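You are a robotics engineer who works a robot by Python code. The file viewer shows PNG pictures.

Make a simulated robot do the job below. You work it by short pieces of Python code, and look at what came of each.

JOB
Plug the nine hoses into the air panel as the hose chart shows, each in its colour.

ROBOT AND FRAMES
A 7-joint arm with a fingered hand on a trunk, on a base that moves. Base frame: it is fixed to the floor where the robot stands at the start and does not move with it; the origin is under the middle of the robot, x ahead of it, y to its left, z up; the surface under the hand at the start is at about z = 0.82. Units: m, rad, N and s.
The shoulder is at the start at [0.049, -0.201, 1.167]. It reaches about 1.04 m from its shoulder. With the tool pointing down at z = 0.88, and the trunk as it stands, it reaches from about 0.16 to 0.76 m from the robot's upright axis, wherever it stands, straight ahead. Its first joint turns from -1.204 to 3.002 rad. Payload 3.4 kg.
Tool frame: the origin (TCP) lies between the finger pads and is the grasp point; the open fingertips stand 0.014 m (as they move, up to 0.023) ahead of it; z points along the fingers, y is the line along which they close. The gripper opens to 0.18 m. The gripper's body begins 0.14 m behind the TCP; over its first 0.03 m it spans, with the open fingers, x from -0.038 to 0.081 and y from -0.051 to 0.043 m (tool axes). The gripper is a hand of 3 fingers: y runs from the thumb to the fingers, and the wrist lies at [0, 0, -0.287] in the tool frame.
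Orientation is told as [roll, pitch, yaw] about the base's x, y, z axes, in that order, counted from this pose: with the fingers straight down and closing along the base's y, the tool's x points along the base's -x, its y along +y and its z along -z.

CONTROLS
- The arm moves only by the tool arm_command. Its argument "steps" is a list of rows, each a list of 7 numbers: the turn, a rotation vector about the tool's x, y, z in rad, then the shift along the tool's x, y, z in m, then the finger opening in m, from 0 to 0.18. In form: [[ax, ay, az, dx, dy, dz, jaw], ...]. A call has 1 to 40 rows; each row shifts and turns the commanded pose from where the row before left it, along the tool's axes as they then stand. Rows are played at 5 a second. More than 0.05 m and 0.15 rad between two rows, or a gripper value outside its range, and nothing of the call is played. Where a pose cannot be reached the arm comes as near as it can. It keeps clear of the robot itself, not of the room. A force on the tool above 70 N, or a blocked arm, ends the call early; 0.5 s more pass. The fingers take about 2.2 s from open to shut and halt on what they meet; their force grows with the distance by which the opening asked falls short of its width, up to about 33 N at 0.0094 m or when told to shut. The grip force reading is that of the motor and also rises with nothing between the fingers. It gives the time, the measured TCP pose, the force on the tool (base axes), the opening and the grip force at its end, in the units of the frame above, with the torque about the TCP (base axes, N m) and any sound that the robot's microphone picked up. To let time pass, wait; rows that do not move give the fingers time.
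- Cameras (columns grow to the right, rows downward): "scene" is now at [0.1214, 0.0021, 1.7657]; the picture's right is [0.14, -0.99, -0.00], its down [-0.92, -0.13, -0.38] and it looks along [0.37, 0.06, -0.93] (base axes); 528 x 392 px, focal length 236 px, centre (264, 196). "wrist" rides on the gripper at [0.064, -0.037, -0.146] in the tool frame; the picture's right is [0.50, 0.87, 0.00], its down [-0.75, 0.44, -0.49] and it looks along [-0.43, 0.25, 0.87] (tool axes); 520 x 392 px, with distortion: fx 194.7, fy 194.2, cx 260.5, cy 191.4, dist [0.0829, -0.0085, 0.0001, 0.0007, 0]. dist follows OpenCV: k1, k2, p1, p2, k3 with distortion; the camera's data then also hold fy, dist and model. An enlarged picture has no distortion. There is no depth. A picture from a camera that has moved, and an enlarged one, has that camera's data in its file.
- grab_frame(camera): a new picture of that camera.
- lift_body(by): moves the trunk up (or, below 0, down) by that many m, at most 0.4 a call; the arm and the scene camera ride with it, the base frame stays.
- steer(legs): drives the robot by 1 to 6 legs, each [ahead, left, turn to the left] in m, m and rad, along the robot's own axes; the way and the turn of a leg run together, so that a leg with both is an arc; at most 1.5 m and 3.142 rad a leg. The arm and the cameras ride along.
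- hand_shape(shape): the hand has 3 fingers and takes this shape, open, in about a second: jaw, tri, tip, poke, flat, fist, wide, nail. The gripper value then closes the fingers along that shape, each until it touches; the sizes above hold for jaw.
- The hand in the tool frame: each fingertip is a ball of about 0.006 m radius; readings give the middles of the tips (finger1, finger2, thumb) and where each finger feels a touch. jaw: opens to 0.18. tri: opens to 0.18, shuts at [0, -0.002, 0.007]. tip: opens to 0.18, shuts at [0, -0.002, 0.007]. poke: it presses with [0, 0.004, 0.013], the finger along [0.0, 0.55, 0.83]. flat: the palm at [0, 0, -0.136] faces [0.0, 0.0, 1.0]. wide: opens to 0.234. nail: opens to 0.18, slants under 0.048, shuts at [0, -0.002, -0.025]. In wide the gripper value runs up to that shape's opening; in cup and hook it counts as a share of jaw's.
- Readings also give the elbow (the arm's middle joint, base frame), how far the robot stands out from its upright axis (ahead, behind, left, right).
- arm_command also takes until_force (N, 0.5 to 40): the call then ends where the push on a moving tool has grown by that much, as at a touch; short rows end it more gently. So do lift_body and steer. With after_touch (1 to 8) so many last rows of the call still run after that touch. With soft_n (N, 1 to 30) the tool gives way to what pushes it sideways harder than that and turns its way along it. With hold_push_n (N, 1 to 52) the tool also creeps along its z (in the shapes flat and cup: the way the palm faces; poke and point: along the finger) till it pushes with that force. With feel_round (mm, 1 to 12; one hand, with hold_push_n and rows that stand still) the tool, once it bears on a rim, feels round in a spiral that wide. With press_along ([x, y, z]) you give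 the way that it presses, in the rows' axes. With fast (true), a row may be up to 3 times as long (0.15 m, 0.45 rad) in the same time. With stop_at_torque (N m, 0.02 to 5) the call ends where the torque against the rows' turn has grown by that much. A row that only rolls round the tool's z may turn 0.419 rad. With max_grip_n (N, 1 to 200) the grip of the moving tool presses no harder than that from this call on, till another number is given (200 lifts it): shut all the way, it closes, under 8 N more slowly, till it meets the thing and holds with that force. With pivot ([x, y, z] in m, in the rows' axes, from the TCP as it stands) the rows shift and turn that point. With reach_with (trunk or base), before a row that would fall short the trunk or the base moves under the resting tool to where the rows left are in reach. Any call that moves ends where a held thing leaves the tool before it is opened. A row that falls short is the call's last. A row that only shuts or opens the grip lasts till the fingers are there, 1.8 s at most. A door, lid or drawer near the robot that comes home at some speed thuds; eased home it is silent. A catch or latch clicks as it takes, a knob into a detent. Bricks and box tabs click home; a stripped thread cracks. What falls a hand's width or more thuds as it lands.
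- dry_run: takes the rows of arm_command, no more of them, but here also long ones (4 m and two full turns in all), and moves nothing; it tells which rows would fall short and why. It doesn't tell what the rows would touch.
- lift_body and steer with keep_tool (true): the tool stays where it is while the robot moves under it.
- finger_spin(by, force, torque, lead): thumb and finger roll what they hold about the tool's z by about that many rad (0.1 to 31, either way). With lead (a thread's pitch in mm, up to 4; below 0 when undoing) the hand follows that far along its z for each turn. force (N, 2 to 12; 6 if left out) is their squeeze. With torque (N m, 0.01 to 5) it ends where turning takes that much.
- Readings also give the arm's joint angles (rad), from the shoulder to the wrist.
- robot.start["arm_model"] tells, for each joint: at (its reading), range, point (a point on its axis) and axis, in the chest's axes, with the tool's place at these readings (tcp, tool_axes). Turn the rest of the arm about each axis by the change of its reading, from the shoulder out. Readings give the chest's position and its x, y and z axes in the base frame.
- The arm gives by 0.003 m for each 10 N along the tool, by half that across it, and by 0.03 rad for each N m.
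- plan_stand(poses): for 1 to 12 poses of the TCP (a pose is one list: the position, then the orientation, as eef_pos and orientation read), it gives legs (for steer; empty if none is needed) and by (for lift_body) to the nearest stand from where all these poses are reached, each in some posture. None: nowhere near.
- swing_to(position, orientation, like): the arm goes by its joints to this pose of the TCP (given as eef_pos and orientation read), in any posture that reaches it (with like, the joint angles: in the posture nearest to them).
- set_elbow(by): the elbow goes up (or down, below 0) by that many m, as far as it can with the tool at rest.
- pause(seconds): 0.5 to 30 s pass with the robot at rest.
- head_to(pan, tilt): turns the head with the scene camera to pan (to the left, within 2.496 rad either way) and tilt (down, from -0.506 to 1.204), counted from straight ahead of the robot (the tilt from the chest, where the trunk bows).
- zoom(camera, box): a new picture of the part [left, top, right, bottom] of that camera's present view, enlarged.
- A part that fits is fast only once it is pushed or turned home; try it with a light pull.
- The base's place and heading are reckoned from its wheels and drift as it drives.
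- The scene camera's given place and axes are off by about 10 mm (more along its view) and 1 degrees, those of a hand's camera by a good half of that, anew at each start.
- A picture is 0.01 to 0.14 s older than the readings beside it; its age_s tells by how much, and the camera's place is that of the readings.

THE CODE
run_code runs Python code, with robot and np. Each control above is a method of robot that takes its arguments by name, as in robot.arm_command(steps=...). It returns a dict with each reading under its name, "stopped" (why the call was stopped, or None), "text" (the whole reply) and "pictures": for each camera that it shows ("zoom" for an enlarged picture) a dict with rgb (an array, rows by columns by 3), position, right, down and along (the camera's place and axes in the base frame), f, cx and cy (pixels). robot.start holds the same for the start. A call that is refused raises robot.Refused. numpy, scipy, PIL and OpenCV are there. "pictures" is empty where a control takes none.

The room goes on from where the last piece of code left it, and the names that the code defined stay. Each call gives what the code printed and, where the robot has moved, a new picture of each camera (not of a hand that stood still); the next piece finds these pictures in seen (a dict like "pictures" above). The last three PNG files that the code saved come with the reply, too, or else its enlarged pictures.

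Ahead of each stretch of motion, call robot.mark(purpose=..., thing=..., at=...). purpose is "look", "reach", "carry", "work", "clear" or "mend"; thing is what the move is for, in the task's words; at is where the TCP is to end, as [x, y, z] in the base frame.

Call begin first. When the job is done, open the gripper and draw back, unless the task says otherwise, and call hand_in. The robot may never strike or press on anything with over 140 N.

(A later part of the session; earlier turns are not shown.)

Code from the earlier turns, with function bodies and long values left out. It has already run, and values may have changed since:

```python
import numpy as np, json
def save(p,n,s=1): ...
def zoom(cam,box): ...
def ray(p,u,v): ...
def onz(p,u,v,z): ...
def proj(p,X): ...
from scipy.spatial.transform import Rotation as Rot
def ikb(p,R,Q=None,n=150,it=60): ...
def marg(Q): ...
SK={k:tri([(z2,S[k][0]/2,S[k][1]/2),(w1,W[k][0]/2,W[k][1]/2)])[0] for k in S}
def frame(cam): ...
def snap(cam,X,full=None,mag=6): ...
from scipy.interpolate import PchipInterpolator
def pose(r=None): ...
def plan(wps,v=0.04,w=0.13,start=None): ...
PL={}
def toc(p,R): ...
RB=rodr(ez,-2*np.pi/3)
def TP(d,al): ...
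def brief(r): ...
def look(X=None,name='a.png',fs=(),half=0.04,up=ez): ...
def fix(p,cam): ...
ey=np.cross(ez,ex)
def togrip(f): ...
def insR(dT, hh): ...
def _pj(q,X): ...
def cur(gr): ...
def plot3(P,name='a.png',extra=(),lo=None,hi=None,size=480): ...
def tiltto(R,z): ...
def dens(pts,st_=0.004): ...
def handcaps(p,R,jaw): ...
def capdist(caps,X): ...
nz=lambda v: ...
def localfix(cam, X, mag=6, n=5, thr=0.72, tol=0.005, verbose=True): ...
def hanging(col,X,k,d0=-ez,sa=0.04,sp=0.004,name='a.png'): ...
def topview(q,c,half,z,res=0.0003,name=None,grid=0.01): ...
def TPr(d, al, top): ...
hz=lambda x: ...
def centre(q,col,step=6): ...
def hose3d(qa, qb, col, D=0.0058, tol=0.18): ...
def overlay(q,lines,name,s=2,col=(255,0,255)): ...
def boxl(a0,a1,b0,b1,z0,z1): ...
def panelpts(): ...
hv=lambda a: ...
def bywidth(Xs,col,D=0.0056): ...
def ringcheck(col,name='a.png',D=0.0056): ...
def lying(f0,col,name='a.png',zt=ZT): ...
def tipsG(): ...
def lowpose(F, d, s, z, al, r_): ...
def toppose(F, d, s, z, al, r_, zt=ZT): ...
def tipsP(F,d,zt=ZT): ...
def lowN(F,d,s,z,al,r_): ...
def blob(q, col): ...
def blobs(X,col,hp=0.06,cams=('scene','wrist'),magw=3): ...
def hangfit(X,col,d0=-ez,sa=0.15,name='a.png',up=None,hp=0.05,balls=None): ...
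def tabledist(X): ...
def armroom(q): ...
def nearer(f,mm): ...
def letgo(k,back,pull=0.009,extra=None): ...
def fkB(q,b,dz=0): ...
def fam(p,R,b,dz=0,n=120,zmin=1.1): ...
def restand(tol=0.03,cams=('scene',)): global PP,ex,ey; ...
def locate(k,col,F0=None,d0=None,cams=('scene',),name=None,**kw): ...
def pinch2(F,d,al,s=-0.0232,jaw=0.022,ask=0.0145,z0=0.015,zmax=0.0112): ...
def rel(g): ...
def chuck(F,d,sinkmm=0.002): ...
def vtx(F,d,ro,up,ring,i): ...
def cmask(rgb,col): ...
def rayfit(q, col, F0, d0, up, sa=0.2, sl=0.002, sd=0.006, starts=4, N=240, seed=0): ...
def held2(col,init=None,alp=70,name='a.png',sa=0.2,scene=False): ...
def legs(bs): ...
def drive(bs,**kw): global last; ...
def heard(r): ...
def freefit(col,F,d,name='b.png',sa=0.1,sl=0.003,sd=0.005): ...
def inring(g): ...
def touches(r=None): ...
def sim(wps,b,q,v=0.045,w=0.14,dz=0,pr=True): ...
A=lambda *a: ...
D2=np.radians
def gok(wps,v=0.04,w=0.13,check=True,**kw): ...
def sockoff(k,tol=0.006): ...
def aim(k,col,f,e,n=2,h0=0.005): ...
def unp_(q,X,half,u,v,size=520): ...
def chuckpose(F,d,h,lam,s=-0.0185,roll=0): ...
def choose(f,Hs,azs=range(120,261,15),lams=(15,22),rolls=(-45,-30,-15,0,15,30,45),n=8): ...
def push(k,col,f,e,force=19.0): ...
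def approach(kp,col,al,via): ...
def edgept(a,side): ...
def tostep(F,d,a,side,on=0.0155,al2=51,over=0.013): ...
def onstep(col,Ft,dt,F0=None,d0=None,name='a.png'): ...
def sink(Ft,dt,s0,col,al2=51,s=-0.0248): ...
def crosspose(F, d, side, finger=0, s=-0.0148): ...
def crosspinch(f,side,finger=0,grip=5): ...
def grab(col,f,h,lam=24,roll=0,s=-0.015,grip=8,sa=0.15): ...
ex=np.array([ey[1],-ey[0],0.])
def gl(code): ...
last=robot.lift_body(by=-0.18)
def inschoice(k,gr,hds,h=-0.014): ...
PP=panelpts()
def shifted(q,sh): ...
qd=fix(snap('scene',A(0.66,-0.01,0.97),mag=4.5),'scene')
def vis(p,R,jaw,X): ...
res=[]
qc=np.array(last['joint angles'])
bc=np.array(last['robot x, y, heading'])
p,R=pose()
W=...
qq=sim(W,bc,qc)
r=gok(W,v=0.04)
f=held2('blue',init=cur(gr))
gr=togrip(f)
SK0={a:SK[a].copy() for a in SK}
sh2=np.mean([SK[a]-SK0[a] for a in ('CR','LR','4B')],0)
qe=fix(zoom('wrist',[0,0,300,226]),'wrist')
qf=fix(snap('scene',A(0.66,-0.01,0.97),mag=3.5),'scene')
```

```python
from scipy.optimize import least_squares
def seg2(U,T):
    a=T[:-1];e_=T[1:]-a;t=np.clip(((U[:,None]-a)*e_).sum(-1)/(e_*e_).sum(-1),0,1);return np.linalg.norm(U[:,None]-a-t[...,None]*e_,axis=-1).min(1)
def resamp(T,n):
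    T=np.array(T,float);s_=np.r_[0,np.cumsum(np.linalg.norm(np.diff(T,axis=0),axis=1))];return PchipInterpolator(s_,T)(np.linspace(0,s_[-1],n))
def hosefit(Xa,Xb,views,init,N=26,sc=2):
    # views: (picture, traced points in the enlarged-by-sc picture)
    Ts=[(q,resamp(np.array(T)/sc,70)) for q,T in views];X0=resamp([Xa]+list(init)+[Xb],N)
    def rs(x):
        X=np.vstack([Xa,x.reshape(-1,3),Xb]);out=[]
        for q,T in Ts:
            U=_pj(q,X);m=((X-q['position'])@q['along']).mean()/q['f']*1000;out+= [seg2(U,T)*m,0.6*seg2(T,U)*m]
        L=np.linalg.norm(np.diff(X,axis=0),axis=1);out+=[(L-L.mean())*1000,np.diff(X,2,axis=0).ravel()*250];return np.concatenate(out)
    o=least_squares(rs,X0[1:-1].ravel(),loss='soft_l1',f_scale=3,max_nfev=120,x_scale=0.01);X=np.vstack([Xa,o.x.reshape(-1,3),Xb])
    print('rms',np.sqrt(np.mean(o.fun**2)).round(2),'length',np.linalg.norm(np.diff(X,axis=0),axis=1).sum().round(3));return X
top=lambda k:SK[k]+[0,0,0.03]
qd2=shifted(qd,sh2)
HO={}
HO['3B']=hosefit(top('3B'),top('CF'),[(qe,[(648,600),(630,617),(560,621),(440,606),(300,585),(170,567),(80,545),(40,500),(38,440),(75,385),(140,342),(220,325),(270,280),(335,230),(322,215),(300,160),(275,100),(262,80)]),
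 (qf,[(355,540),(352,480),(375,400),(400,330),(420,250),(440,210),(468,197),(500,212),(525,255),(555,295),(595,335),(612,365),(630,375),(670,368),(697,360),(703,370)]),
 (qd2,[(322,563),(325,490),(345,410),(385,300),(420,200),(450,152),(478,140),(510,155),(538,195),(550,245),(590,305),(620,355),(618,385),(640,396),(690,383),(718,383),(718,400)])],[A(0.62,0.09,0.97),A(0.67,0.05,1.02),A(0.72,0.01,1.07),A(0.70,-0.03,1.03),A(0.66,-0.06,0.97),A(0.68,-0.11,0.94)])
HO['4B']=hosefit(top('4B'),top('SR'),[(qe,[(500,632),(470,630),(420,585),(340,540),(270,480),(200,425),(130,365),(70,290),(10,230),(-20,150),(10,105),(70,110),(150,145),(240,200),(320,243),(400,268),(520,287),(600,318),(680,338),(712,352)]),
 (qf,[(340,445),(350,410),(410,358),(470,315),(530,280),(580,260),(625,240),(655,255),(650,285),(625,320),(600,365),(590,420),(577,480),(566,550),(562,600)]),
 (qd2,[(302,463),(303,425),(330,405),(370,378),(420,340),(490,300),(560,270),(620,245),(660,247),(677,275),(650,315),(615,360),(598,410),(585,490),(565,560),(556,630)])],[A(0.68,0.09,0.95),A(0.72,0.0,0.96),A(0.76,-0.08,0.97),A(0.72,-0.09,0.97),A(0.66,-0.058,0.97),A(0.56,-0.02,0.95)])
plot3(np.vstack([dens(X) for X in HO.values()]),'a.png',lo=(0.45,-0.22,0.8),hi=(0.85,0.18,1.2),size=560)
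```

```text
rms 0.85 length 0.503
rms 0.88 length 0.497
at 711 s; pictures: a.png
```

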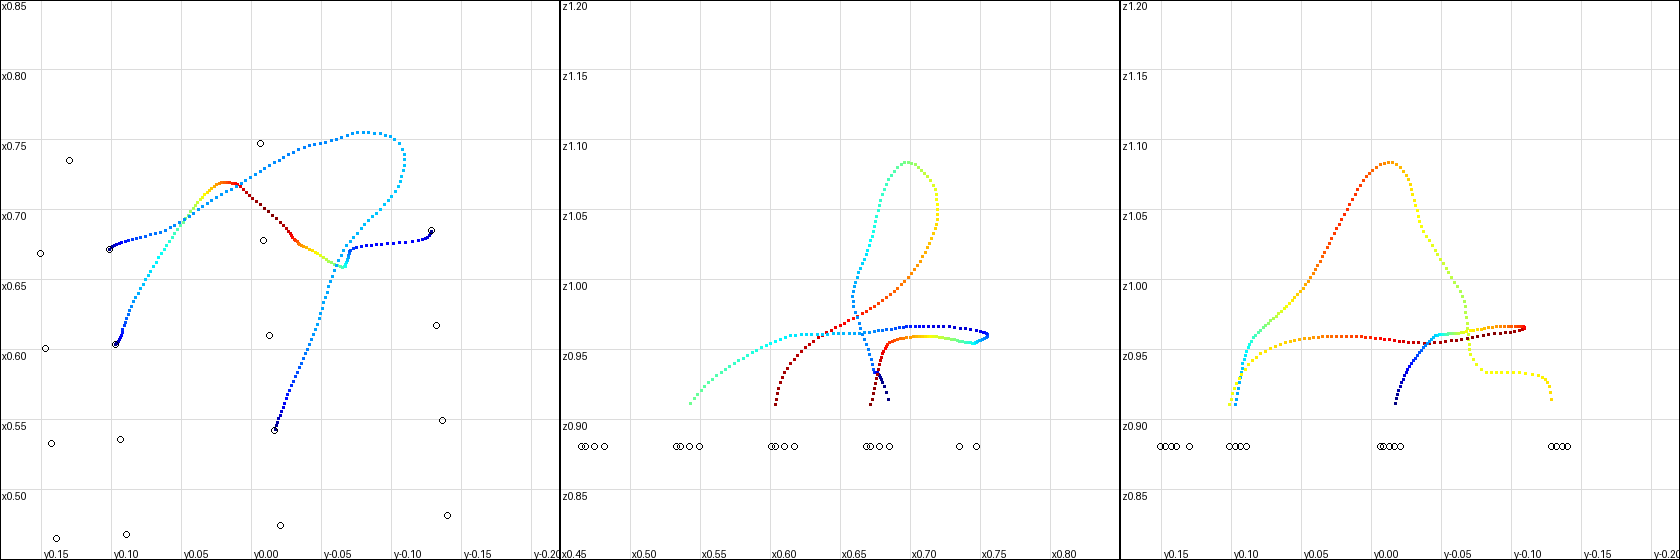

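```python
f=held2('blue',init=cur(gr),name=None);gr=togrip(f)
def hosepts(): return np.vstack([dens(X,0.003) for X in HO.values()])
def inschoice(k,gr,hds,h=-0.014,back=None):
    qc=np.array(last['joint angles']);HP_=hosepts();P_=PP[np.linalg.norm((PP-SK[k])[:,:2],axis=1)>0.0095]
    for hd in hds:
        Ri=insR(gr[1],hv(hd+180));Ti=SK[k]+[0,0,h]-Ri@(gr[0]+0.0145*gr[1])
        Q,e_=ikb(*toc(Ti,Ri),Q=qc[None].copy(),it=30)
        way=[Ti,Ti+[0,0,0.02]]+[Ti+[0,0,0.02]-s_*Ri[:,2] for s_ in (0.02,0.05,0.08,0.12,0.16)]
        print(hd,'panel',[int(capdist(handcaps(Ti,Ri,j),P_).min()*1000) for j in (0.015,0.036)],'hoses',[int(capdist(handcaps(T_,Ri,0.015),HP_).min()*1000-3) for T_ in way],'err',e_.round(3),Q[0].round(2))
inschoice('CR',gr,range(130,281,15))
```

```text
scores [18.5, 18.4, 18.4, 18.2] ang [0.  0.3 0.3 0.2] k 0.973 | tilt 30.4 G: F [ 1.5 -3.4 21.5] alpha 77.8 side -0.9 ball dist [12.7 11.9 11.2] ball s [-12.3 -15.6 -15.6]
130 panel [20, 18] hoses [-8, -2, -1, -4, 5, 15, 24] err [0.] [ 2.09  0.25 -2.2   1.52  1.85 -1.21 -0.01]
145 panel [20, 18] hoses [-7, -6, -5, 2, 8, 13, 25] err [0.] [ 2.08  0.31 -2.16  1.59  1.77 -1.18 -0.22]
160 panel [20, 19] hoses [-8, -6, -6, -8, 0, 7, 21] err [0.] [ 2.06  0.37 -2.12  1.64  1.71 -1.16 -0.46]
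175 panel [20, 18] hoses [-10, -2, 5, -3, -8, 0, 16] err [0.] [ 2.02  0.43 -2.06  1.67  1.66 -1.15 -0.72]
190 panel [20, 19] hoses [-6, 1, 7, 6, -2, -6, 11] err [0.] [ 1.98  0.48 -2.    1.68  1.64 -1.16 -1.  ]
205 panel [20, 19] hoses [-10, -1, 7, 15, 5, -13, 7] err [0.] [ 1.93  0.52 -1.93  1.67  1.64 -1.17 -1.3 ]
220 panel [20, 18] hoses [-15, -6, 0, 9, 8, -9, 3] err [0.] [ 1.88  0.55 -1.86  1.64  1.66 -1.19 -1.62]
235 panel [20, 17] hoses [-19, -10, -4, 2, -1, -3, 0] err [0.] [ 1.84  0.56 -1.78  1.6   1.7  -1.23 -1.93]
250 panel [20, 17] hoses [-23, -11, -10, -8, -8, -3, -1] err [0.] [ 1.79  0.55 -1.72  1.53  1.73 -1.29 -2.25]
265 panel [20, 17] hoses [-26, -14, -2, 5, 1, -1, 0] err [0.] [ 1.76  0.52 -1.66  1.46  1.76 -1.36 -2.56]
280 panel [20, 17] hoses [-28, -17, 0, 5, 6, -3, 0] err [0.] [ 1.73  0.49 -1.61  1.37  1.79 -1.43 -2.87]
at 714 s; pictures: 2280_zoom.png
```

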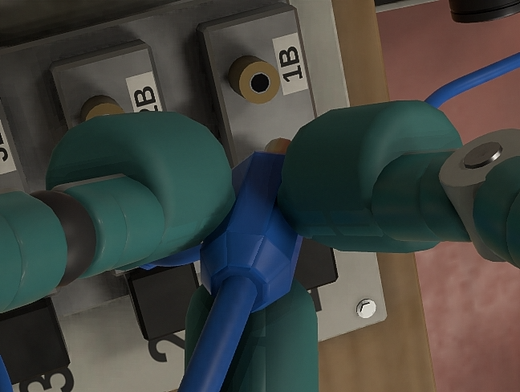

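```python
def pathclear(wps,P_,jaw=0.015):
    p,R=pose();out=[]
    for r_ in plan(wps,0.015,0.06):
        p=p+R@np.array(r_[3:6]);R=R@Rot.from_rotvec(r_[:3]).as_matrix();out.append(int(capdist(handcaps(p,R,jaw),P_).min()*1000-3))
    return out
k='CR';Ri=insR(gr[1],hv(192+180));Ti=SK[k]+[0,0,0.016]-Ri@(gr[0]+0.0145*gr[1])
W=[(A(0.60,0.02,1.07),Ri,None),(Ti+[-0.03,0.005,0.05],Ri,None),(Ti,Ri,None,0.02)];print(pathclear(W,hosepts()),pathclear(W,PP))
r=gok(W,v=0.03);brief(r)
f=held2('blue',init=cur(gr));e=sockoff(k,0.012);look(SK[k],name='c.png',fs=[f],half=0.05)
```

```text
[133, 126, 118, 110, 101, 92, 83, 74, 66, 57, 48, 39, 29, 20, 11, 1, -7, -3, 6, 4] [211, 205, 198, 192, 185, 177, 167, 158, 149, 140, 131, 122, 113, 105, 97, 91, 77, 64, 48, 29]
went 11 rows; err mm [ 1.8 -0.6  0.5] deg [-0.1  0.1  0. ] F [-0.4, 1.0, 0.4] stop None q [2.011, 0.485, -1.946, 1.674, 1.676, -1.218, -1.054]
  p [0.6795, -0.0109, 0.9337] F [-0.4, 1.0, 0.4] T [-0.04, 0.0, -0.02] w 0.0119 g 7.5
  tipsG [[-0.1, -11.4, 7.6], [12.9, 6.1, 7.3], [-7.3, 4.1, 6.2]]
  touchG [[1.5, -7.9, 7.3], [8.6, 4.4, 6.9], [-3.4, 3.0, 6.0]]
scores [22.2, 22.2, 22.1, 22.1] ang [0.  0.1 0.  0.2] k 0.982 | tilt 6.2 G: F [-1.1 -2.6 23.6] alpha 79.0 side -7.1 ball dist [11.6 12.9  9. ] ball s [-14.1 -19.3 -17.5]

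socket offset mm [ 1.4 -1.2  0. ] ['LR', '4A', '2B'] [1 1 1]
at 719 s; pictures: scene, wrist, a.png, c.png
```

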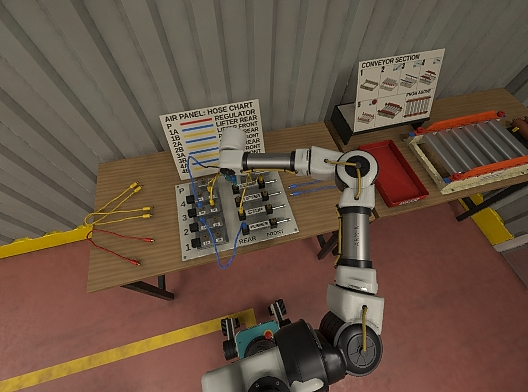

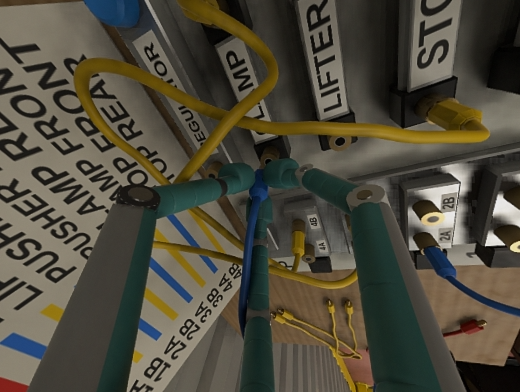

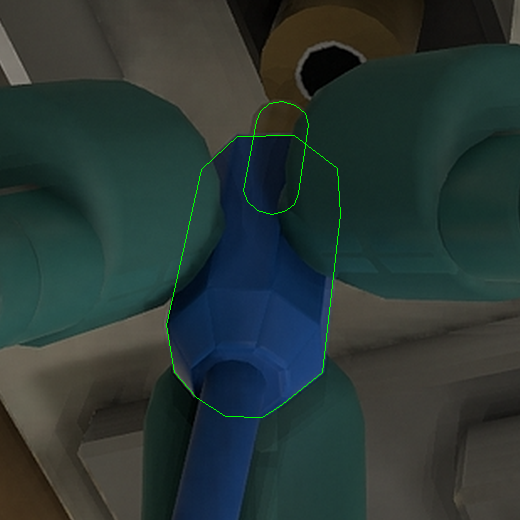

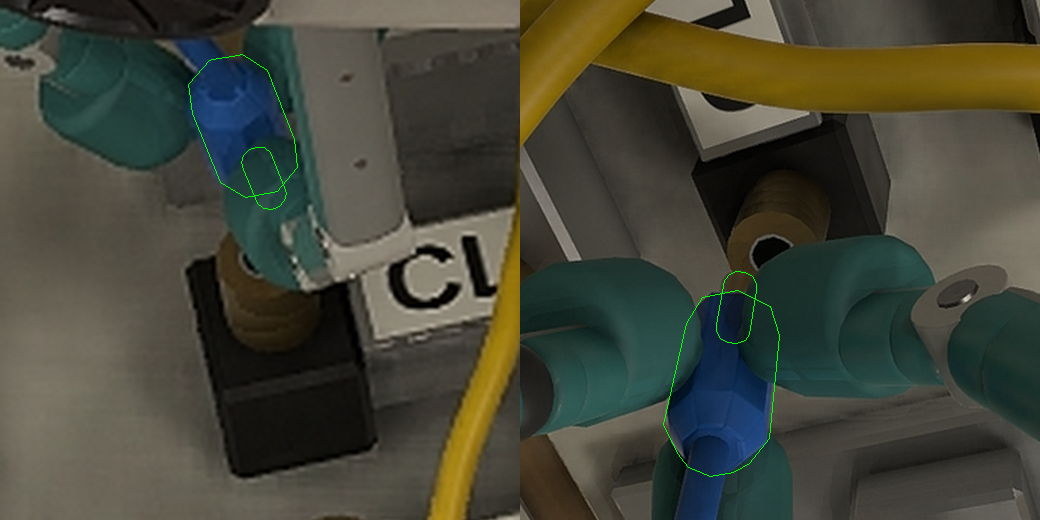

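```python
f,off,e=aim(k,'blue',f,e,n=2)
```

```text
went 2 rows; err mm [-0.8  0.4  0.5] deg [ 0.3 -0.  -0. ] F [0.4, 0.3, 0.7] stop None q [1.969, 0.543, -1.909, 1.669, 1.716, -1.169, -1.105]
scores [24.5, 24.5, 24.5, 24.5] ang [0.  0.1 0.  0.1] k 0.983 | tilt 0.2 G: F [-0.5 -3.7 23.9] alpha 79.2 side -7.0 ball dist [10.7 12.8 10.1] ball s [-14.5 -19.6 -17.9]

socket offset mm [-0.1  0.7  0. ] ['LR', '2B'] [1 1]
tip off mm [-0.4 -1.2  5.4] [[-0.0001, -0.0114], [0.0129, 0.0061], [-0.0073, 0.0041]]
went 8 rows; err mm [-1.6 -1.3  3.4] deg [0.2 0.2 0. ] F [0.5, 0.0, 0.3] stop stopped in row 8: the force on the tool changed by as much as was asked; the commanded pose now lies on the row's line, as far along as the tool got q [1.936, 0.538, -1.915, 1.665, 1.691, -1.15, -1.098]
  p [0.6765, -0.0114, 0.9139] F [0.5, 0.0, 0.3] T [-0.05, 0.0, 0.0] w 0.0125 g 7.9
  tipsG [[-0.7, -10.2, 6.3], [12.9, 6.1, 7.3], [-7.3, 4.1, 6.2]]
  touchG [[1.0, -7.9, 7.2], [9.3, 3.7, 7.1], [-3.8, 3.0, 6.5]]
  > stopped in row 8: the force on the tool changed by as much as was asked; the commanded pose now lies on the row's line, as far along as the tool got
scores [21.7, 21.6, 21.6, 21.2] ang [0.  0.  0.1 0.4] k 0.981 | tilt 2.2 G: F [-0.5 -1.4 22.4] alpha 81.0 side -7.8 ball dist [11.4 12.2  9.5] ball s [-14.4 -17.8 -15.8]
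tip off mm [ 1.  -1.3 -3.4]
at 723 s; pictures: scene, wrist, b.png, a.png
```

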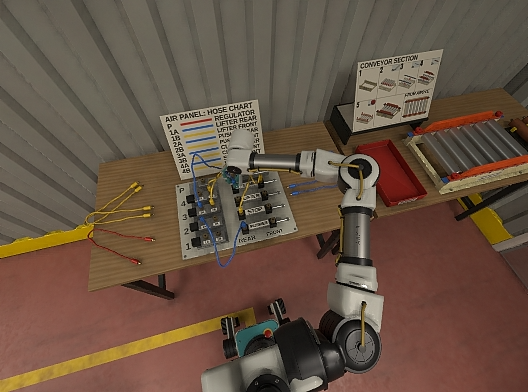

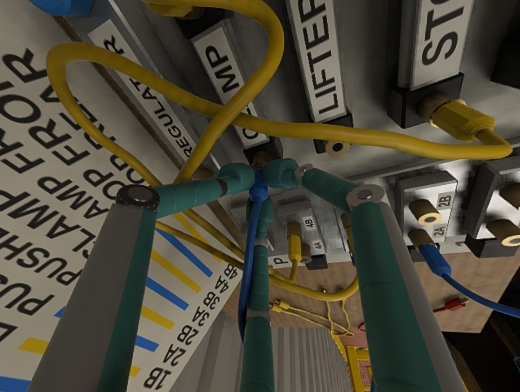

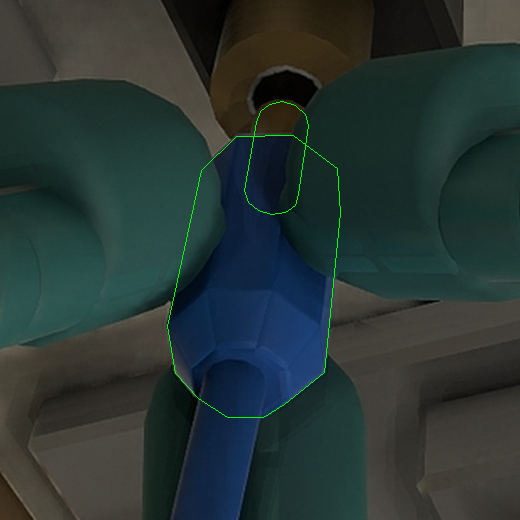

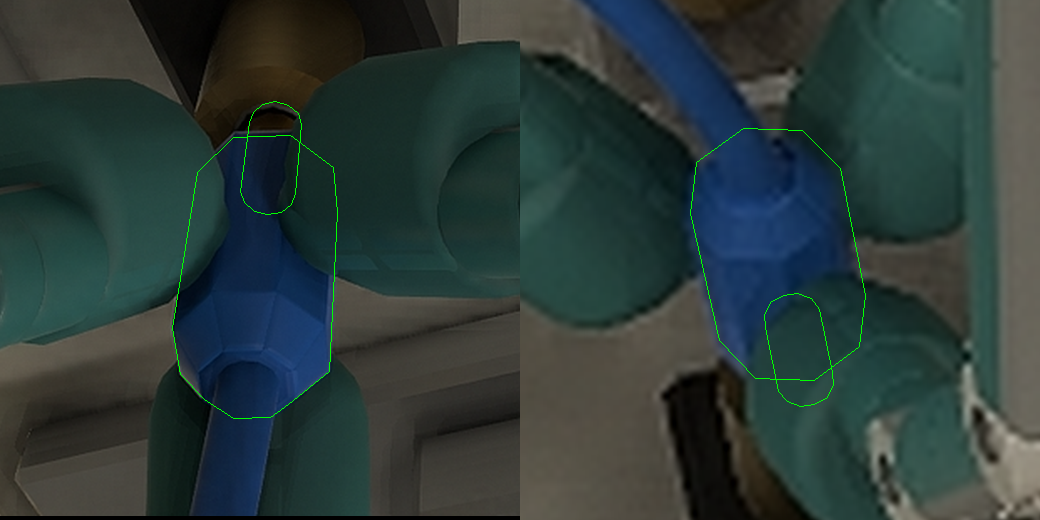

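```python
robot.mark(purpose='work',thing='blue hose plug into CLAMP REAR',at=(pose()[0]-[0,0,0.012]).tolist())
ok=push(k,'blue',f,e);print(ok);look(SK[k]+[0,0,0.01],half=0.035)
```

```text
went 11 rows; err mm [ 1.   0.9 11.8] deg [-0.4  0.2 -0.1] F [-0.4, -3.4, 16.7] stop None q [1.909, 0.536, -1.915, 1.655, 1.674, -1.136, -1.101]
  p [0.6776, -0.01, 0.9039] F [-0.4, -3.4, 16.7] T [-0.04, -0.03, 0.02] w 0.0133 g 8.1
  tipsG [[-0.7, -10.2, 6.3], [12.9, 6.1, 7.3], [-7.3, 4.1, 6.2]]
  touchG [[0.6, -7.2, 6.6], [9.2, 4.5, 5.5], [-3.4, 3.0, 6.3]]
  > heard: snap
went down mm 10.0 of 10.8
True
at 725 s; pictures: scene, wrist, a.png
```

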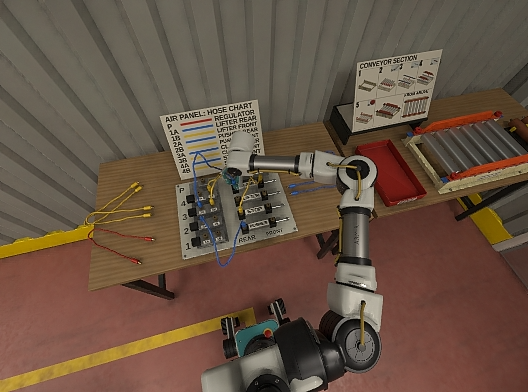

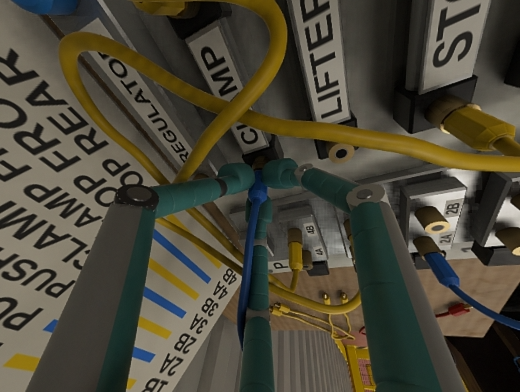

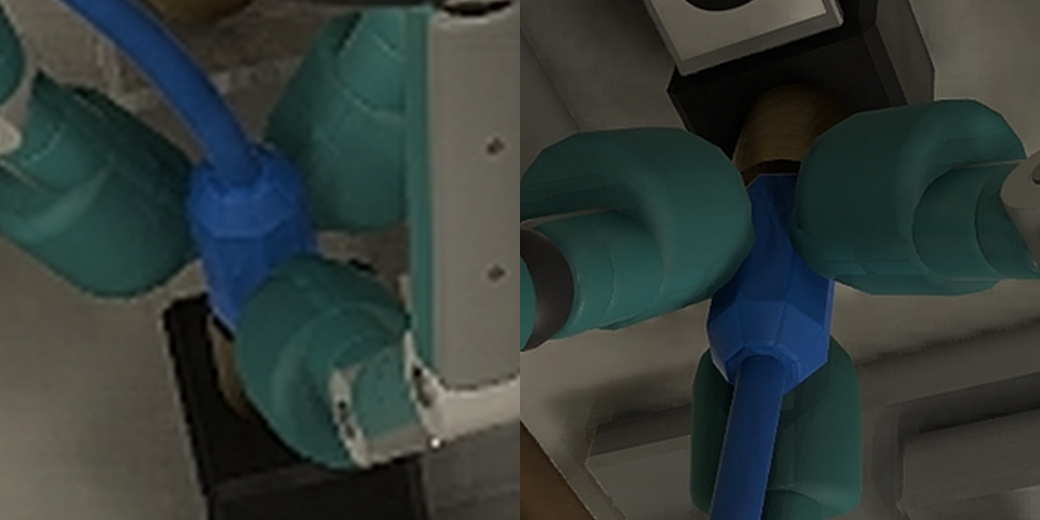

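```python
p,R=pose()
r=letgo(k,A(-0.022,-0.002,0),pull=0.014,extra=[(A(0.60,0.0,1.04),R,0.04),(A(0.48,0.0,1.10),TP(hv(215),D2(5)),0.036)])
PP=panelpts();print(r['joint angles'],r['stands out'])
qe=fix(zoom('wrist',[0,0,400,301]),'wrist');save(qe,'a.png',2);qf=fix(snap('scene',A(0.62,0.08,0.97),mag=3),'scene');save(qf,'b.png',2)
qL=fix(snap('scene',A(0.58,0.48,0.83),mag=3),'scene');topview(qL,(0.6,0.46),0.26,0.826,res=0.0005,name='c.png',grid=0.02)
```

```text
pull: F [1.1, -0.9, -3.1] rose mm 0.5 ['mean force: [0.67, -0.87, -0.49]']
went 12 rows; err mm [ 0.8 -1.   0.4] deg [ 0.1  0.  -0.2] F [-0.9, -0.2, -0.4] stop None q [2.26, 0.496, -1.667, 1.848, 2.183, -1.677, -1.265]
[2.26, 0.496, -1.667, 1.848, 2.183, -1.677, -1.265] [0.573, 0.279, 0.266, 0.427]
at 731 s; pictures: scene, wrist, a.png, b.png, c.png
```

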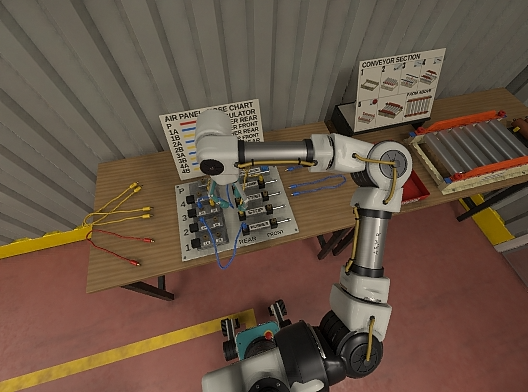

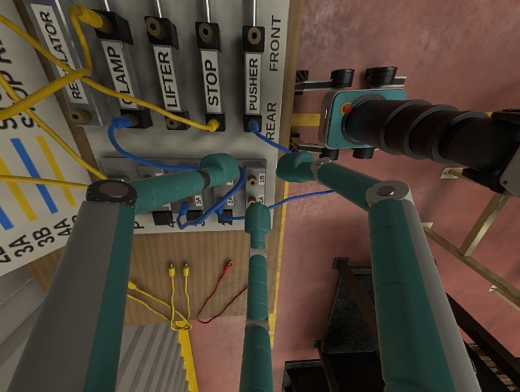

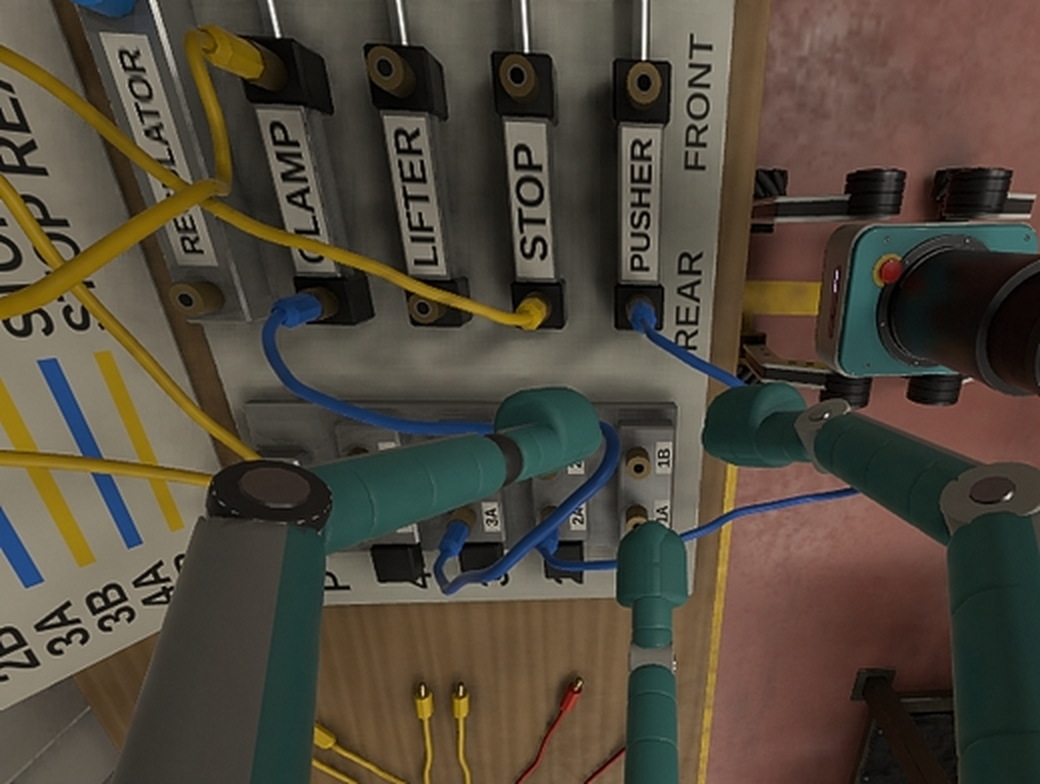

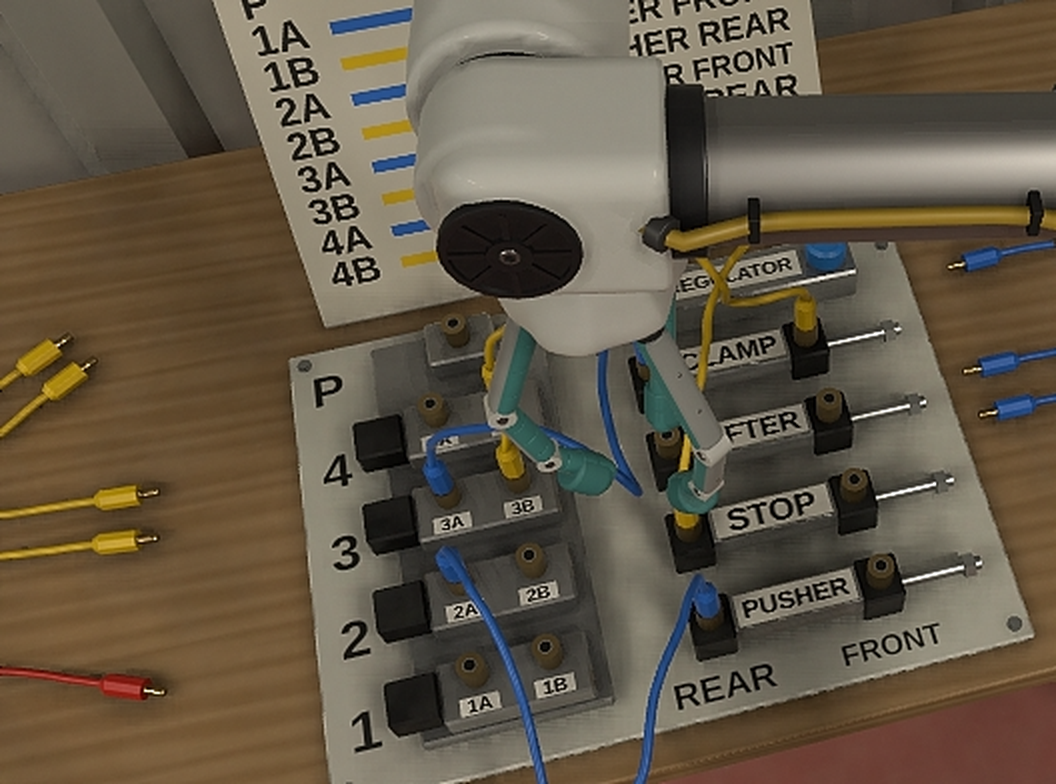

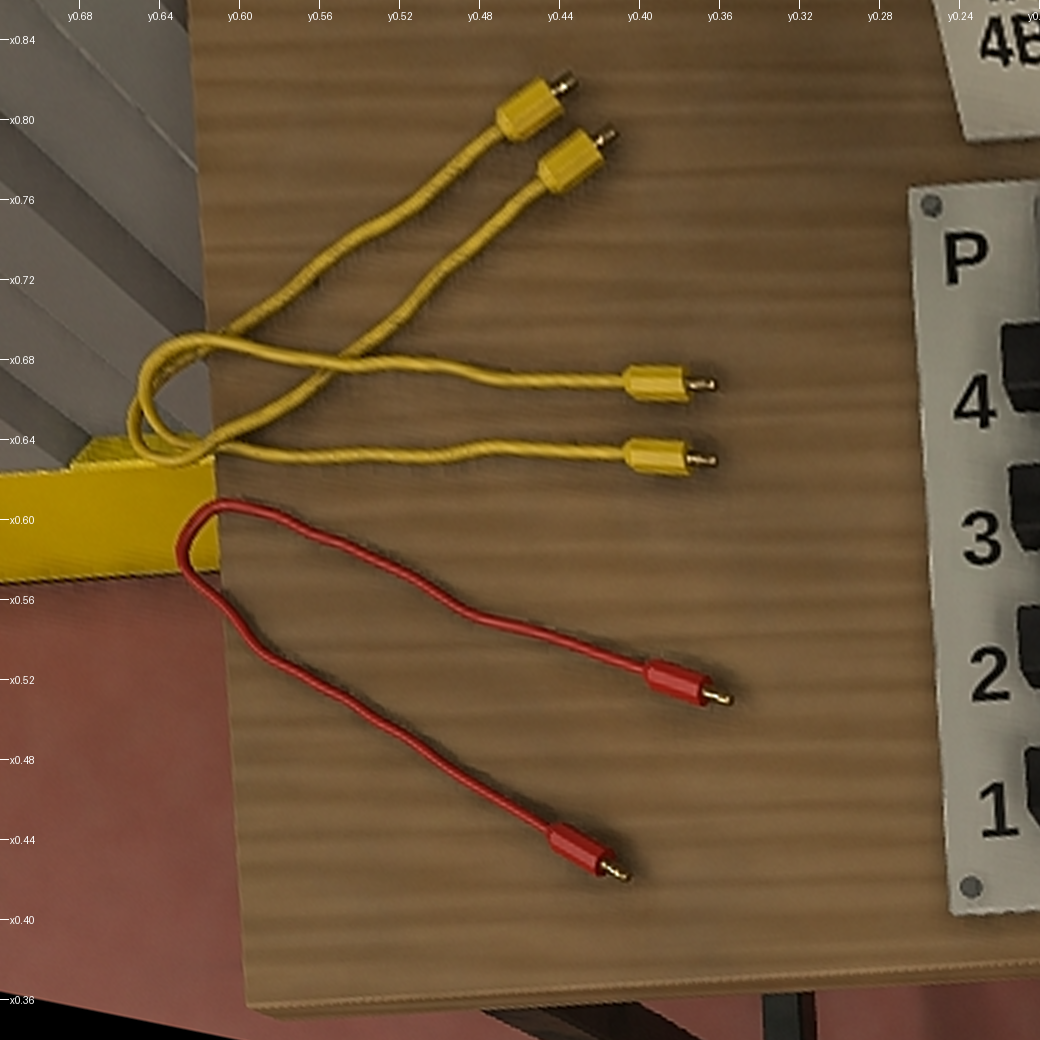

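```python
HO['3A']=hosefit(top('3A'),top('CR'),[(qe,[(447,545),(440,565),(447,590),(490,575),(540,535),(585,490),(610,455),(603,428),(560,425),(490,428),(420,425),(350,410),(295,385),(270,345),(277,318)]),
 (qf,[(432,462),(432,440),(455,431),(500,428),(560,438),(600,460),(638,492),(622,470),(605,420),(602,370),(606,335),(620,320),(638,335)])],[A(0.60,0.16,0.95),A(0.55,0.10,0.99),A(0.50,0.03,1.0),A(0.58,0.02,0.99),A(0.66,0.01,0.96)])
plot3(hosepts(),'a.png',lo=(0.42,-0.22,0.8),hi=(0.82,0.2,1.2),size=560)
p,R=pose();print(capdist(handcaps(p,R,0.036),dens(HO['3A'])).min())
locate('Ra','red',F0=A(0.425,0.417,0.827),d0=hv(-122),name='b.png');locate('Rb','red',F0=A(0.513,0.368,0.827),d0=hv(-108),name='c.png')
```

```text
rms 0.63 length 0.514
0.033748995494941925
Ra [0.428  0.417  0.8268] dir -120.7 pitch 0.0 rms 0.14 moved [ 3.  -0.  -0.2]
Rb [0.5139 0.3668 0.8268] dir -108.9 pitch 0.0 rms 0.15 moved [ 0.9 -1.2 -0.2]
at 731 s; pictures: a.png, b.png, c.png
```

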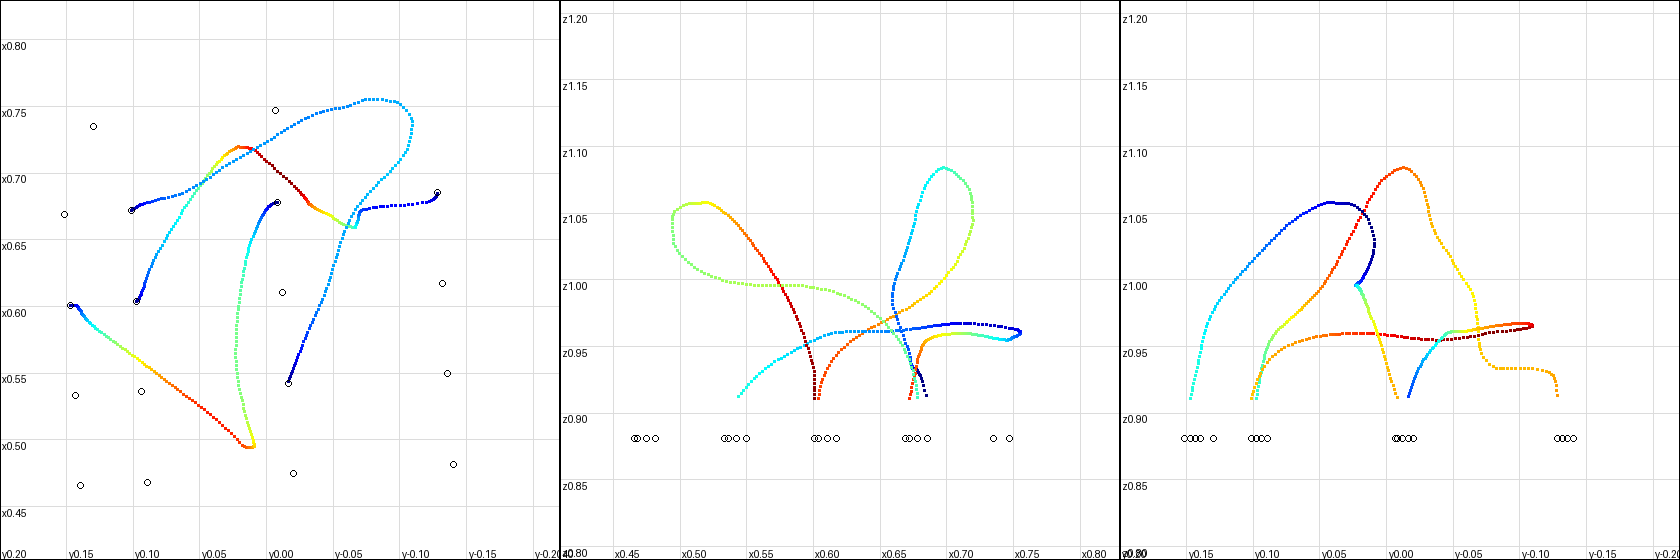

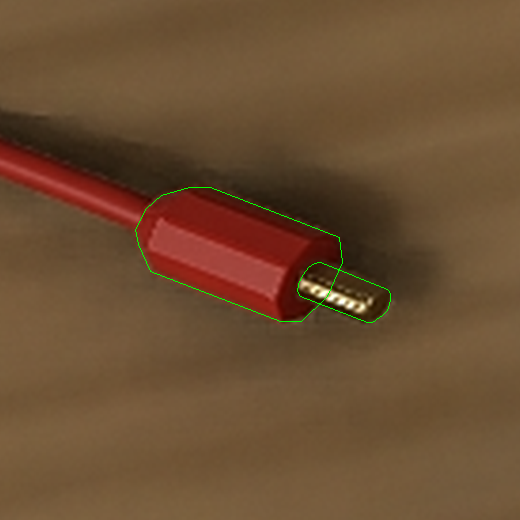

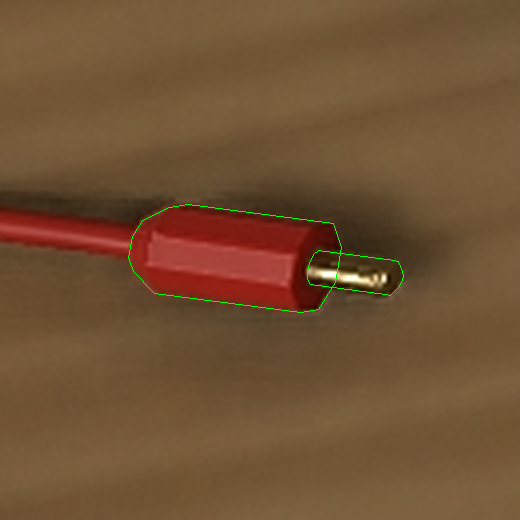

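```python
def mkgr(alpha,FG): return RB.T@(np.array(FG)*0.001),RB.T@np.array([0,-np.cos(np.radians(alpha)),np.sin(np.radians(alpha))])
g1=mkgr(58,(2,-9.5,22));g2=mkgr(74,(0,-3,21))
# chart: lower edge and lean from the pictures
print(onz(qL,*proj(qL,A(0.792,0.237,0.826)),0.826))
def inschoice(k,gr,hds,h=-0.014,b=None):
    qc=np.array(last['joint angles']);HP_=hosepts();P_=PP[np.linalg.norm((PP-SK[k])[:,:2],axis=1)>0.0095]
    for hd in hds:
        Ri=insR(gr[1],hv(hd+180));Ti=SK[k]+[0,0,h]-Ri@(gr[0]+0.0145*gr[1])
        if b is None: Q,e_=ikb(*toc(Ti,Ri),Q=qc[None].copy(),it=30);qq=Q[0] if e_[0]<1e-3 else None
        else: qq=fam(Ti,Ri,np.array(b),n=30)
        way=[Ti,Ti+[0,0,0.02]]+[Ti+[0,0,0.02+s_] for s_ in (0.02,0.05,0.08,0.12)]
        caps=handcaps(Ti,Ri,0.036);ch=min(chartd(X)-r_ for a_,b_,r_ in caps for X in (a_,b_))
        print(hd,'panel',[int(capdist(handcaps(Ti,Ri,j),P_).min()*1000) for j in (0.015,0.036)],'chart',int(ch*1000),'hoses',[int(capdist(handcaps(T_,Ri,0.015),HP_).min()*1000-3) for T_ in way],None if qq is None else qq.round(2))
s1=fix(frame('scene'),'scene');save(snap('scene',A(0.85,0.03,0.95),mag=3),'a.png',2)
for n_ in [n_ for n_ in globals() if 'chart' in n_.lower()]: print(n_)
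```

```text
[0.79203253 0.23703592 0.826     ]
at 731 s; pictures: a.png
```

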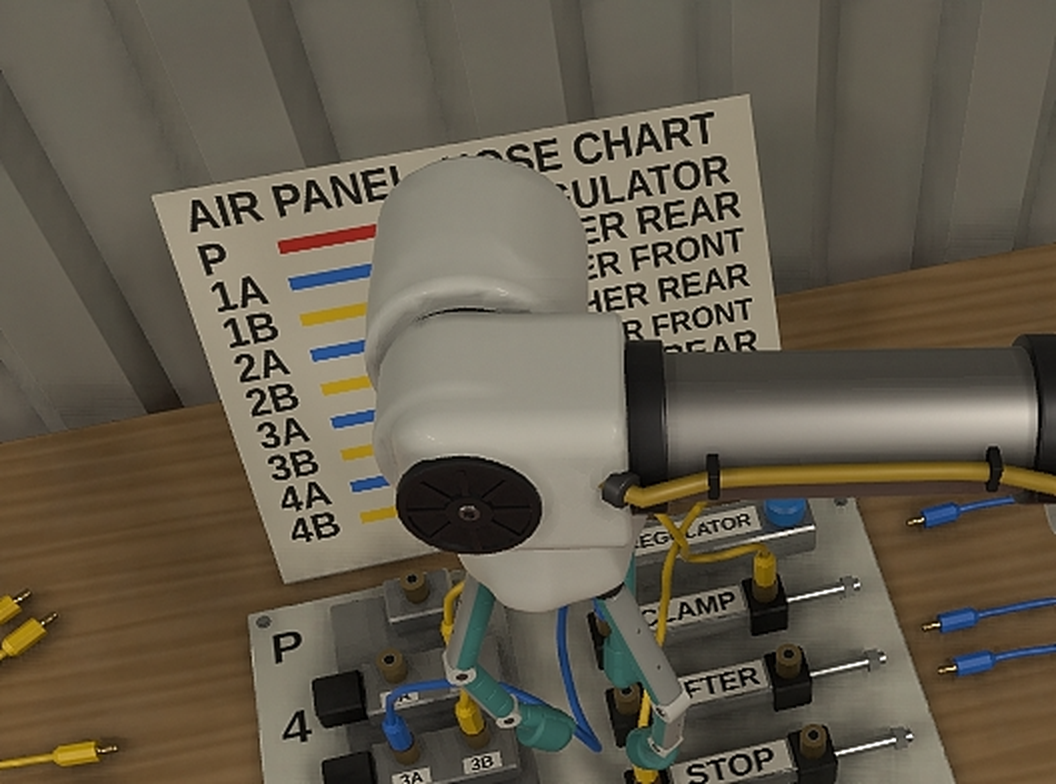

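```python
qch=fix(snap('scene',A(0.85,0.03,0.95),mag=3),'scene')
c0=onz(qch,286/2,582/2,0.824);dr_=ray(qch,152/2,195/2);c1=qch['position']+dr_*((c0-qch['position'])@ey)/(dr_@ey)
dr_=ray(qch,749/2,95/2);c2=qch['position']+dr_*(c1[2]-qch['position'][2])/dr_[2];print(c0,c1,c2,np.degrees(np.arctan2((c1-c0)@ex,c1[2]-c0[2])))
CH=(c0-SK['P'],nz(c1-c0),np.linalg.norm(c1-c0),np.linalg.norm(c2-c1))
def chartd(X):
    v=X-SK['P']-CH[0];a_=np.clip(v@CH[1],0,CH[2]);b_=np.clip(-v@ey,0,CH[3]);return np.linalg.norm(v-a_*CH[1]+b_*ey)
print('P');inschoice('P',g1,range(165,301,15),b=[0.02,0.4,0.1])
print('REG');inschoice('REG',g2,range(120,301,15),b=[0.03,0.0,0.2])
```

```text
[0.79273344 0.23651543 0.824     ] [0.93954973 0.24517142 1.08576757] [ 0.9625355  -0.17199206  1.08576757] 29.328978291813176
P
165 panel [16, 11] chart 68 hoses [10, 20, 32, 45, 55, 69] [ 1.32  1.04 -1.29  2.01  0.87 -1.47 -0.79]
180 panel [11, 10] chart 73 hoses [16, 21, 28, 42, 55, 71] [ 1.44  1.15 -1.43  2.02  0.98 -1.25 -1.04]
195 panel [-1, -6] chart 69 hoses [0, 7, 17, 34, 50, 70] [ 1.27  1.18 -1.2   1.99  1.1  -1.17 -1.43]
210 panel [0, -6] chart 64 hoses [-7, -4, 1, 15, 29, 60] [ 1.36  1.21 -1.28  1.91  1.32 -1.07 -1.81]
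225 panel [11, 10] chart 61 hoses [-5, -9, -11, -15, 11, 50] [ 1.77  1.2  -1.74  1.78  1.67 -0.94 -2.23]
240 panel [16, 11] chart 59 hoses [-11, -10, -9, 0, 19, 37] [ 1.48  1.14 -1.32  1.61  1.77 -1.16 -2.63]
255 panel [16, 11] chart 58 hoses [-34, -25, -13, -6, 3, 22] [ 2.19  0.86 -2.44  1.32  2.58 -0.99  2.96]
270 panel [16, 11] chart 60 hoses [-29, -21, -8, 8, 11, 24] [ 1.96  0.85 -2.09  1.11  2.44 -1.28  2.77]
285 panel [16, 11] chart 50 hoses [-5, 0, 9, 29, 33, 42] [ 1.71  0.76 -1.62  0.86  2.16 -1.61  2.57]
300 panel [16, 11] chart 29 hoses [20, 25, 32, 49, 57, 63] [ 1.63  0.46 -1.23  0.35  1.75 -1.92  2.17]
REG
120 panel [18, 17] chart 52 hoses [-18, -7, -11, -2, 0, 0] [ 1.92  0.37 -1.97  1.46  1.63 -1.49  0.19]
135 panel [18, 15] chart 53 hoses [-25, -14, -9, -8, -8, -7] [ 1.99  0.41 -2.05  1.56  1.63 -1.37 -0.01]
150 panel [18, 16] chart 56 hoses [-31, -21, -8, -6, 4, -3] [ 1.78  0.53 -1.75  1.64  1.39 -1.52 -0.25]
165 panel [12, 6] chart 60 hoses [-37, -28, -11, -9, 17, 5] [ 1.92  0.56 -1.93  1.71  1.47 -1.33 -0.47]
180 panel [7, -1] chart 65 hoses [-44, -35, -15, -10, 12, 3] [ 1.81  0.63 -1.78  1.75  1.39 -1.36 -0.75]
195 panel [11, 4] chart 62 hoses [-49, -35, -16, -9, -4, -10] [ 1.8   0.68 -1.76  1.76  1.41 -1.3  -1.04]
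210 panel [18, 16] chart 57 hoses [-36, -28, -11, -8, 1, 3] [ 1.81  0.71 -1.76  1.75  1.47 -1.24 -1.35]
225 panel [18, 15] chart 54 hoses [-23, -17, -10, -8, -3, 4] [ 1.83  0.72 -1.78  1.72  1.56 -1.19 -1.68]
240 panel [18, 15] chart 53 hoses [-9, -5, -2, -8, -9, 0] [ 1.44  0.7  -1.22  1.65  1.39 -1.5  -2.03]
255 panel [18, 15] chart 53 hoses [-3, -8, -4, -10, 0, -6] [ 1.67  0.71 -1.53  1.58  1.64 -1.34 -2.35]
270 panel [18, 15] chart 54 hoses [-4, -5, -9, -5, -6, -8] [ 1.47  0.64 -1.21  1.48  1.54 -1.56 -2.66]
285 panel [18, 15] chart 58 hoses [0, 0, -6, -2, -8, -3] [ 2.19  0.32 -2.52  1.25  2.66 -1.03  2.9 ]
300 panel [18, 15] chart 54 hoses [11, 5, -5, -2, 2, 3] [ 2.06  0.39 -2.28  1.16  2.44 -1.21  2.75]
at 731 s; pictures: 2337_zoom.png
```

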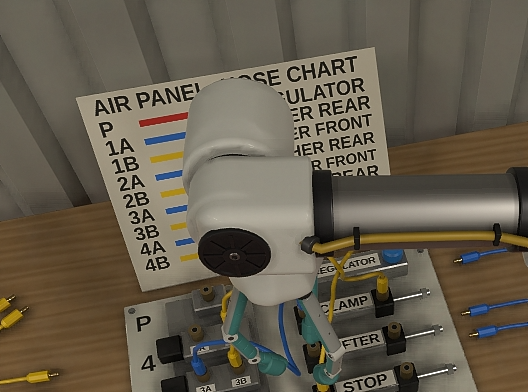

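```python
qc=np.array(last['joint angles'])
for b in ([0.0,0.46,0.1],[0.02,0.42,0.15],[0.03,0.42,0.3]):
    b=np.array(b);F,d=PL['Rb'][:2];T,Rp=lowpose(F,d,-0.0245,0.024,45,0.017);print(b,fkB(qc,b)[0])
    qq=sim([(T+[0,0,0.04]-0.015*d,Rp,0.022),(T,Rp,0.022)],b,qc)
    T2,R2=lowpose(edgept(0.034,1)-0.0155*ey,-ey,-0.0248,0.01,51,0.018);qq=sim([(T2,R2,None)],b,qq)
    Ri=insR(g1[1],hv(58));Ti=SK['P']+[0,0,0.016]-Ri@(g1[0]+0.0145*g1[1])
    qq=sim([(T2+[0.03,0.02,0.08],TP(hv(268),D2(35)),None),(A(0.68,0.23,0.99),TP(hv(250),D2(0)),None),(Ti,Ri,None),(Ti-[0,0,0.03],Ri,None)],b,qq)
```

```text
[0.   0.46 0.1 ] [0.49645455 0.46319858 1.10486188]
8 rows; end [ 1.8   0.15 -2.01  1.57  1.88 -1.92 -1.89  0.    1.21] min margins [0.76 0.53 0.55 0.74 0.69 0.03 1.1 ] err 0.0 elbow 1.21
3 rows; end [ 1.88  0.4  -2.21  2.09  1.57 -1.87 -1.98  0.    1.22] min margins [1.09 0.64 0.35 0.42 1.07 0.1  1.03] err 0.0 elbow 1.21
12 rows; end [ 1.78  1.13 -1.73  1.43  1.98 -1.09 -2.82  0.    1.18] min margins [0.89 0.88 0.45 0.41 0.88 0.16 0.19] err 0.0 elbow 1.18
[0.02 0.42 0.15] [0.51567425 0.44800697 1.10486188]
8 rows; end [ 1.8   0.14 -2.    1.58  1.94 -1.92 -1.81  0.    1.21] min margins [0.76 0.52 0.57 0.72 0.68 0.04 1.18] err 0.0 elbow 1.21
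3 rows; end [ 1.87  0.36 -2.19  2.11  1.66 -1.88 -1.87  0.    1.22] min margins [1.1  0.61 0.38 0.4  1.   0.11 1.13] err 0.0 elbow 1.21
12 rows; end [ 1.83  1.24 -1.77  1.63  1.91 -1.03 -2.67  0.    1.19] min margins [0.88 0.85 0.48 0.38 0.95 0.15 0.34] err 0.0 elbow 1.19
[0.03 0.42 0.3 ] [0.51592305 0.52176511 1.10486188]
7 rows; end [ 1.83  0.34 -2.02  1.74  1.97 -1.89 -1.7   0.    1.21] min margins [0.76 0.72 0.55 0.68 0.68 0.06 1.29] err 0.0 elbow 1.21
3 rows; end [ 1.88  0.55 -2.21  2.24  1.67 -1.89 -1.77  0.    1.22] min margins [1.09 0.81 0.35 0.27 0.98 0.12 1.23] err 0.0 elbow 1.22
12 rows; end [ 1.99  1.5  -1.91  1.76  1.86 -1.05 -2.63  0.    1.17] min margins [0.81 1.04 0.45 0.25 1.   0.13 0.37] err 0.0 elbow 1.17
at 731 s; pictures: none, as the robot has not moved
```

```python
robot.mark(purpose='reach',thing='red hose plug',at=PL['Rb'][0].tolist())
def restand2(**kw):
    o={a:SK[a].copy() for a in SK};restand(**kw);sh=np.mean([SK[a]-o[a] for a in SK],0)
    for a in HO: HO[a]=HO[a]+sh
    return sh
drive([[0.02,0.42,0.15]]);restand2(tol=0.025);locate('Rb','red',name='a.png');locate('Ra','red')
```

```text
base [0.0235, 0.421, 0.149] None tcp [0.5239, 0.4467, 1.1003] g 0.1 0.0356
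scene P [1.1 0.9] 0.88 | scene 4A [1.  0.8] 0.81 | scene 1A [0.9 0.6] 0.77 | scene LR [1.1 0.7] 0.77 | 
rms mm 0.056 max 0.36 cal [[ 2.1 -4.2  5.8  6.4  3.6  3.3]
 [ 0.5  1.4  2.2 -3.7  9.6 -6.7]] sd wrist [0.3 0.3 0.6 0.5 0.5 0.7] stands [[  5.1  -7.1 -11.2]
 [  4.7  -4.5  -6.6]
 [  4.1  -4.2  -6.9]
 [  4.3  -4.3  -6.9]
 [  5.3  -5.3  -8.7]
 [  0.4  -7.5 -10.3]
 [ -3.4  -4.2  -6.2]
 [ -1.5  -4.9  -3.6]
 [  1.1  -6.5  -5.4]
 [ -1.1  -4.7  -9.6]
 [ -3.5  -2.2  -5.3]
 [ -0.9   3.5   3.4]
 [ -0.9   0.   -0.8]
 [ -1.1  -0.6  -0.7]] sd sock [0.79 0.83 0.56]
panel shift mm [1.1 0.7] deg 0.05 4
Rb [0.5137 0.3684 0.8268] dir -108.8 pitch 0.0 rms 0.15 moved [-1.  1.  0.]
Ra [0.4282 0.418  0.8268] dir -119.3 pitch 0.0 rms 0.19 moved [-0.6  0.5  0. ]
at 735 s; pictures: scene, wrist, a.png
```

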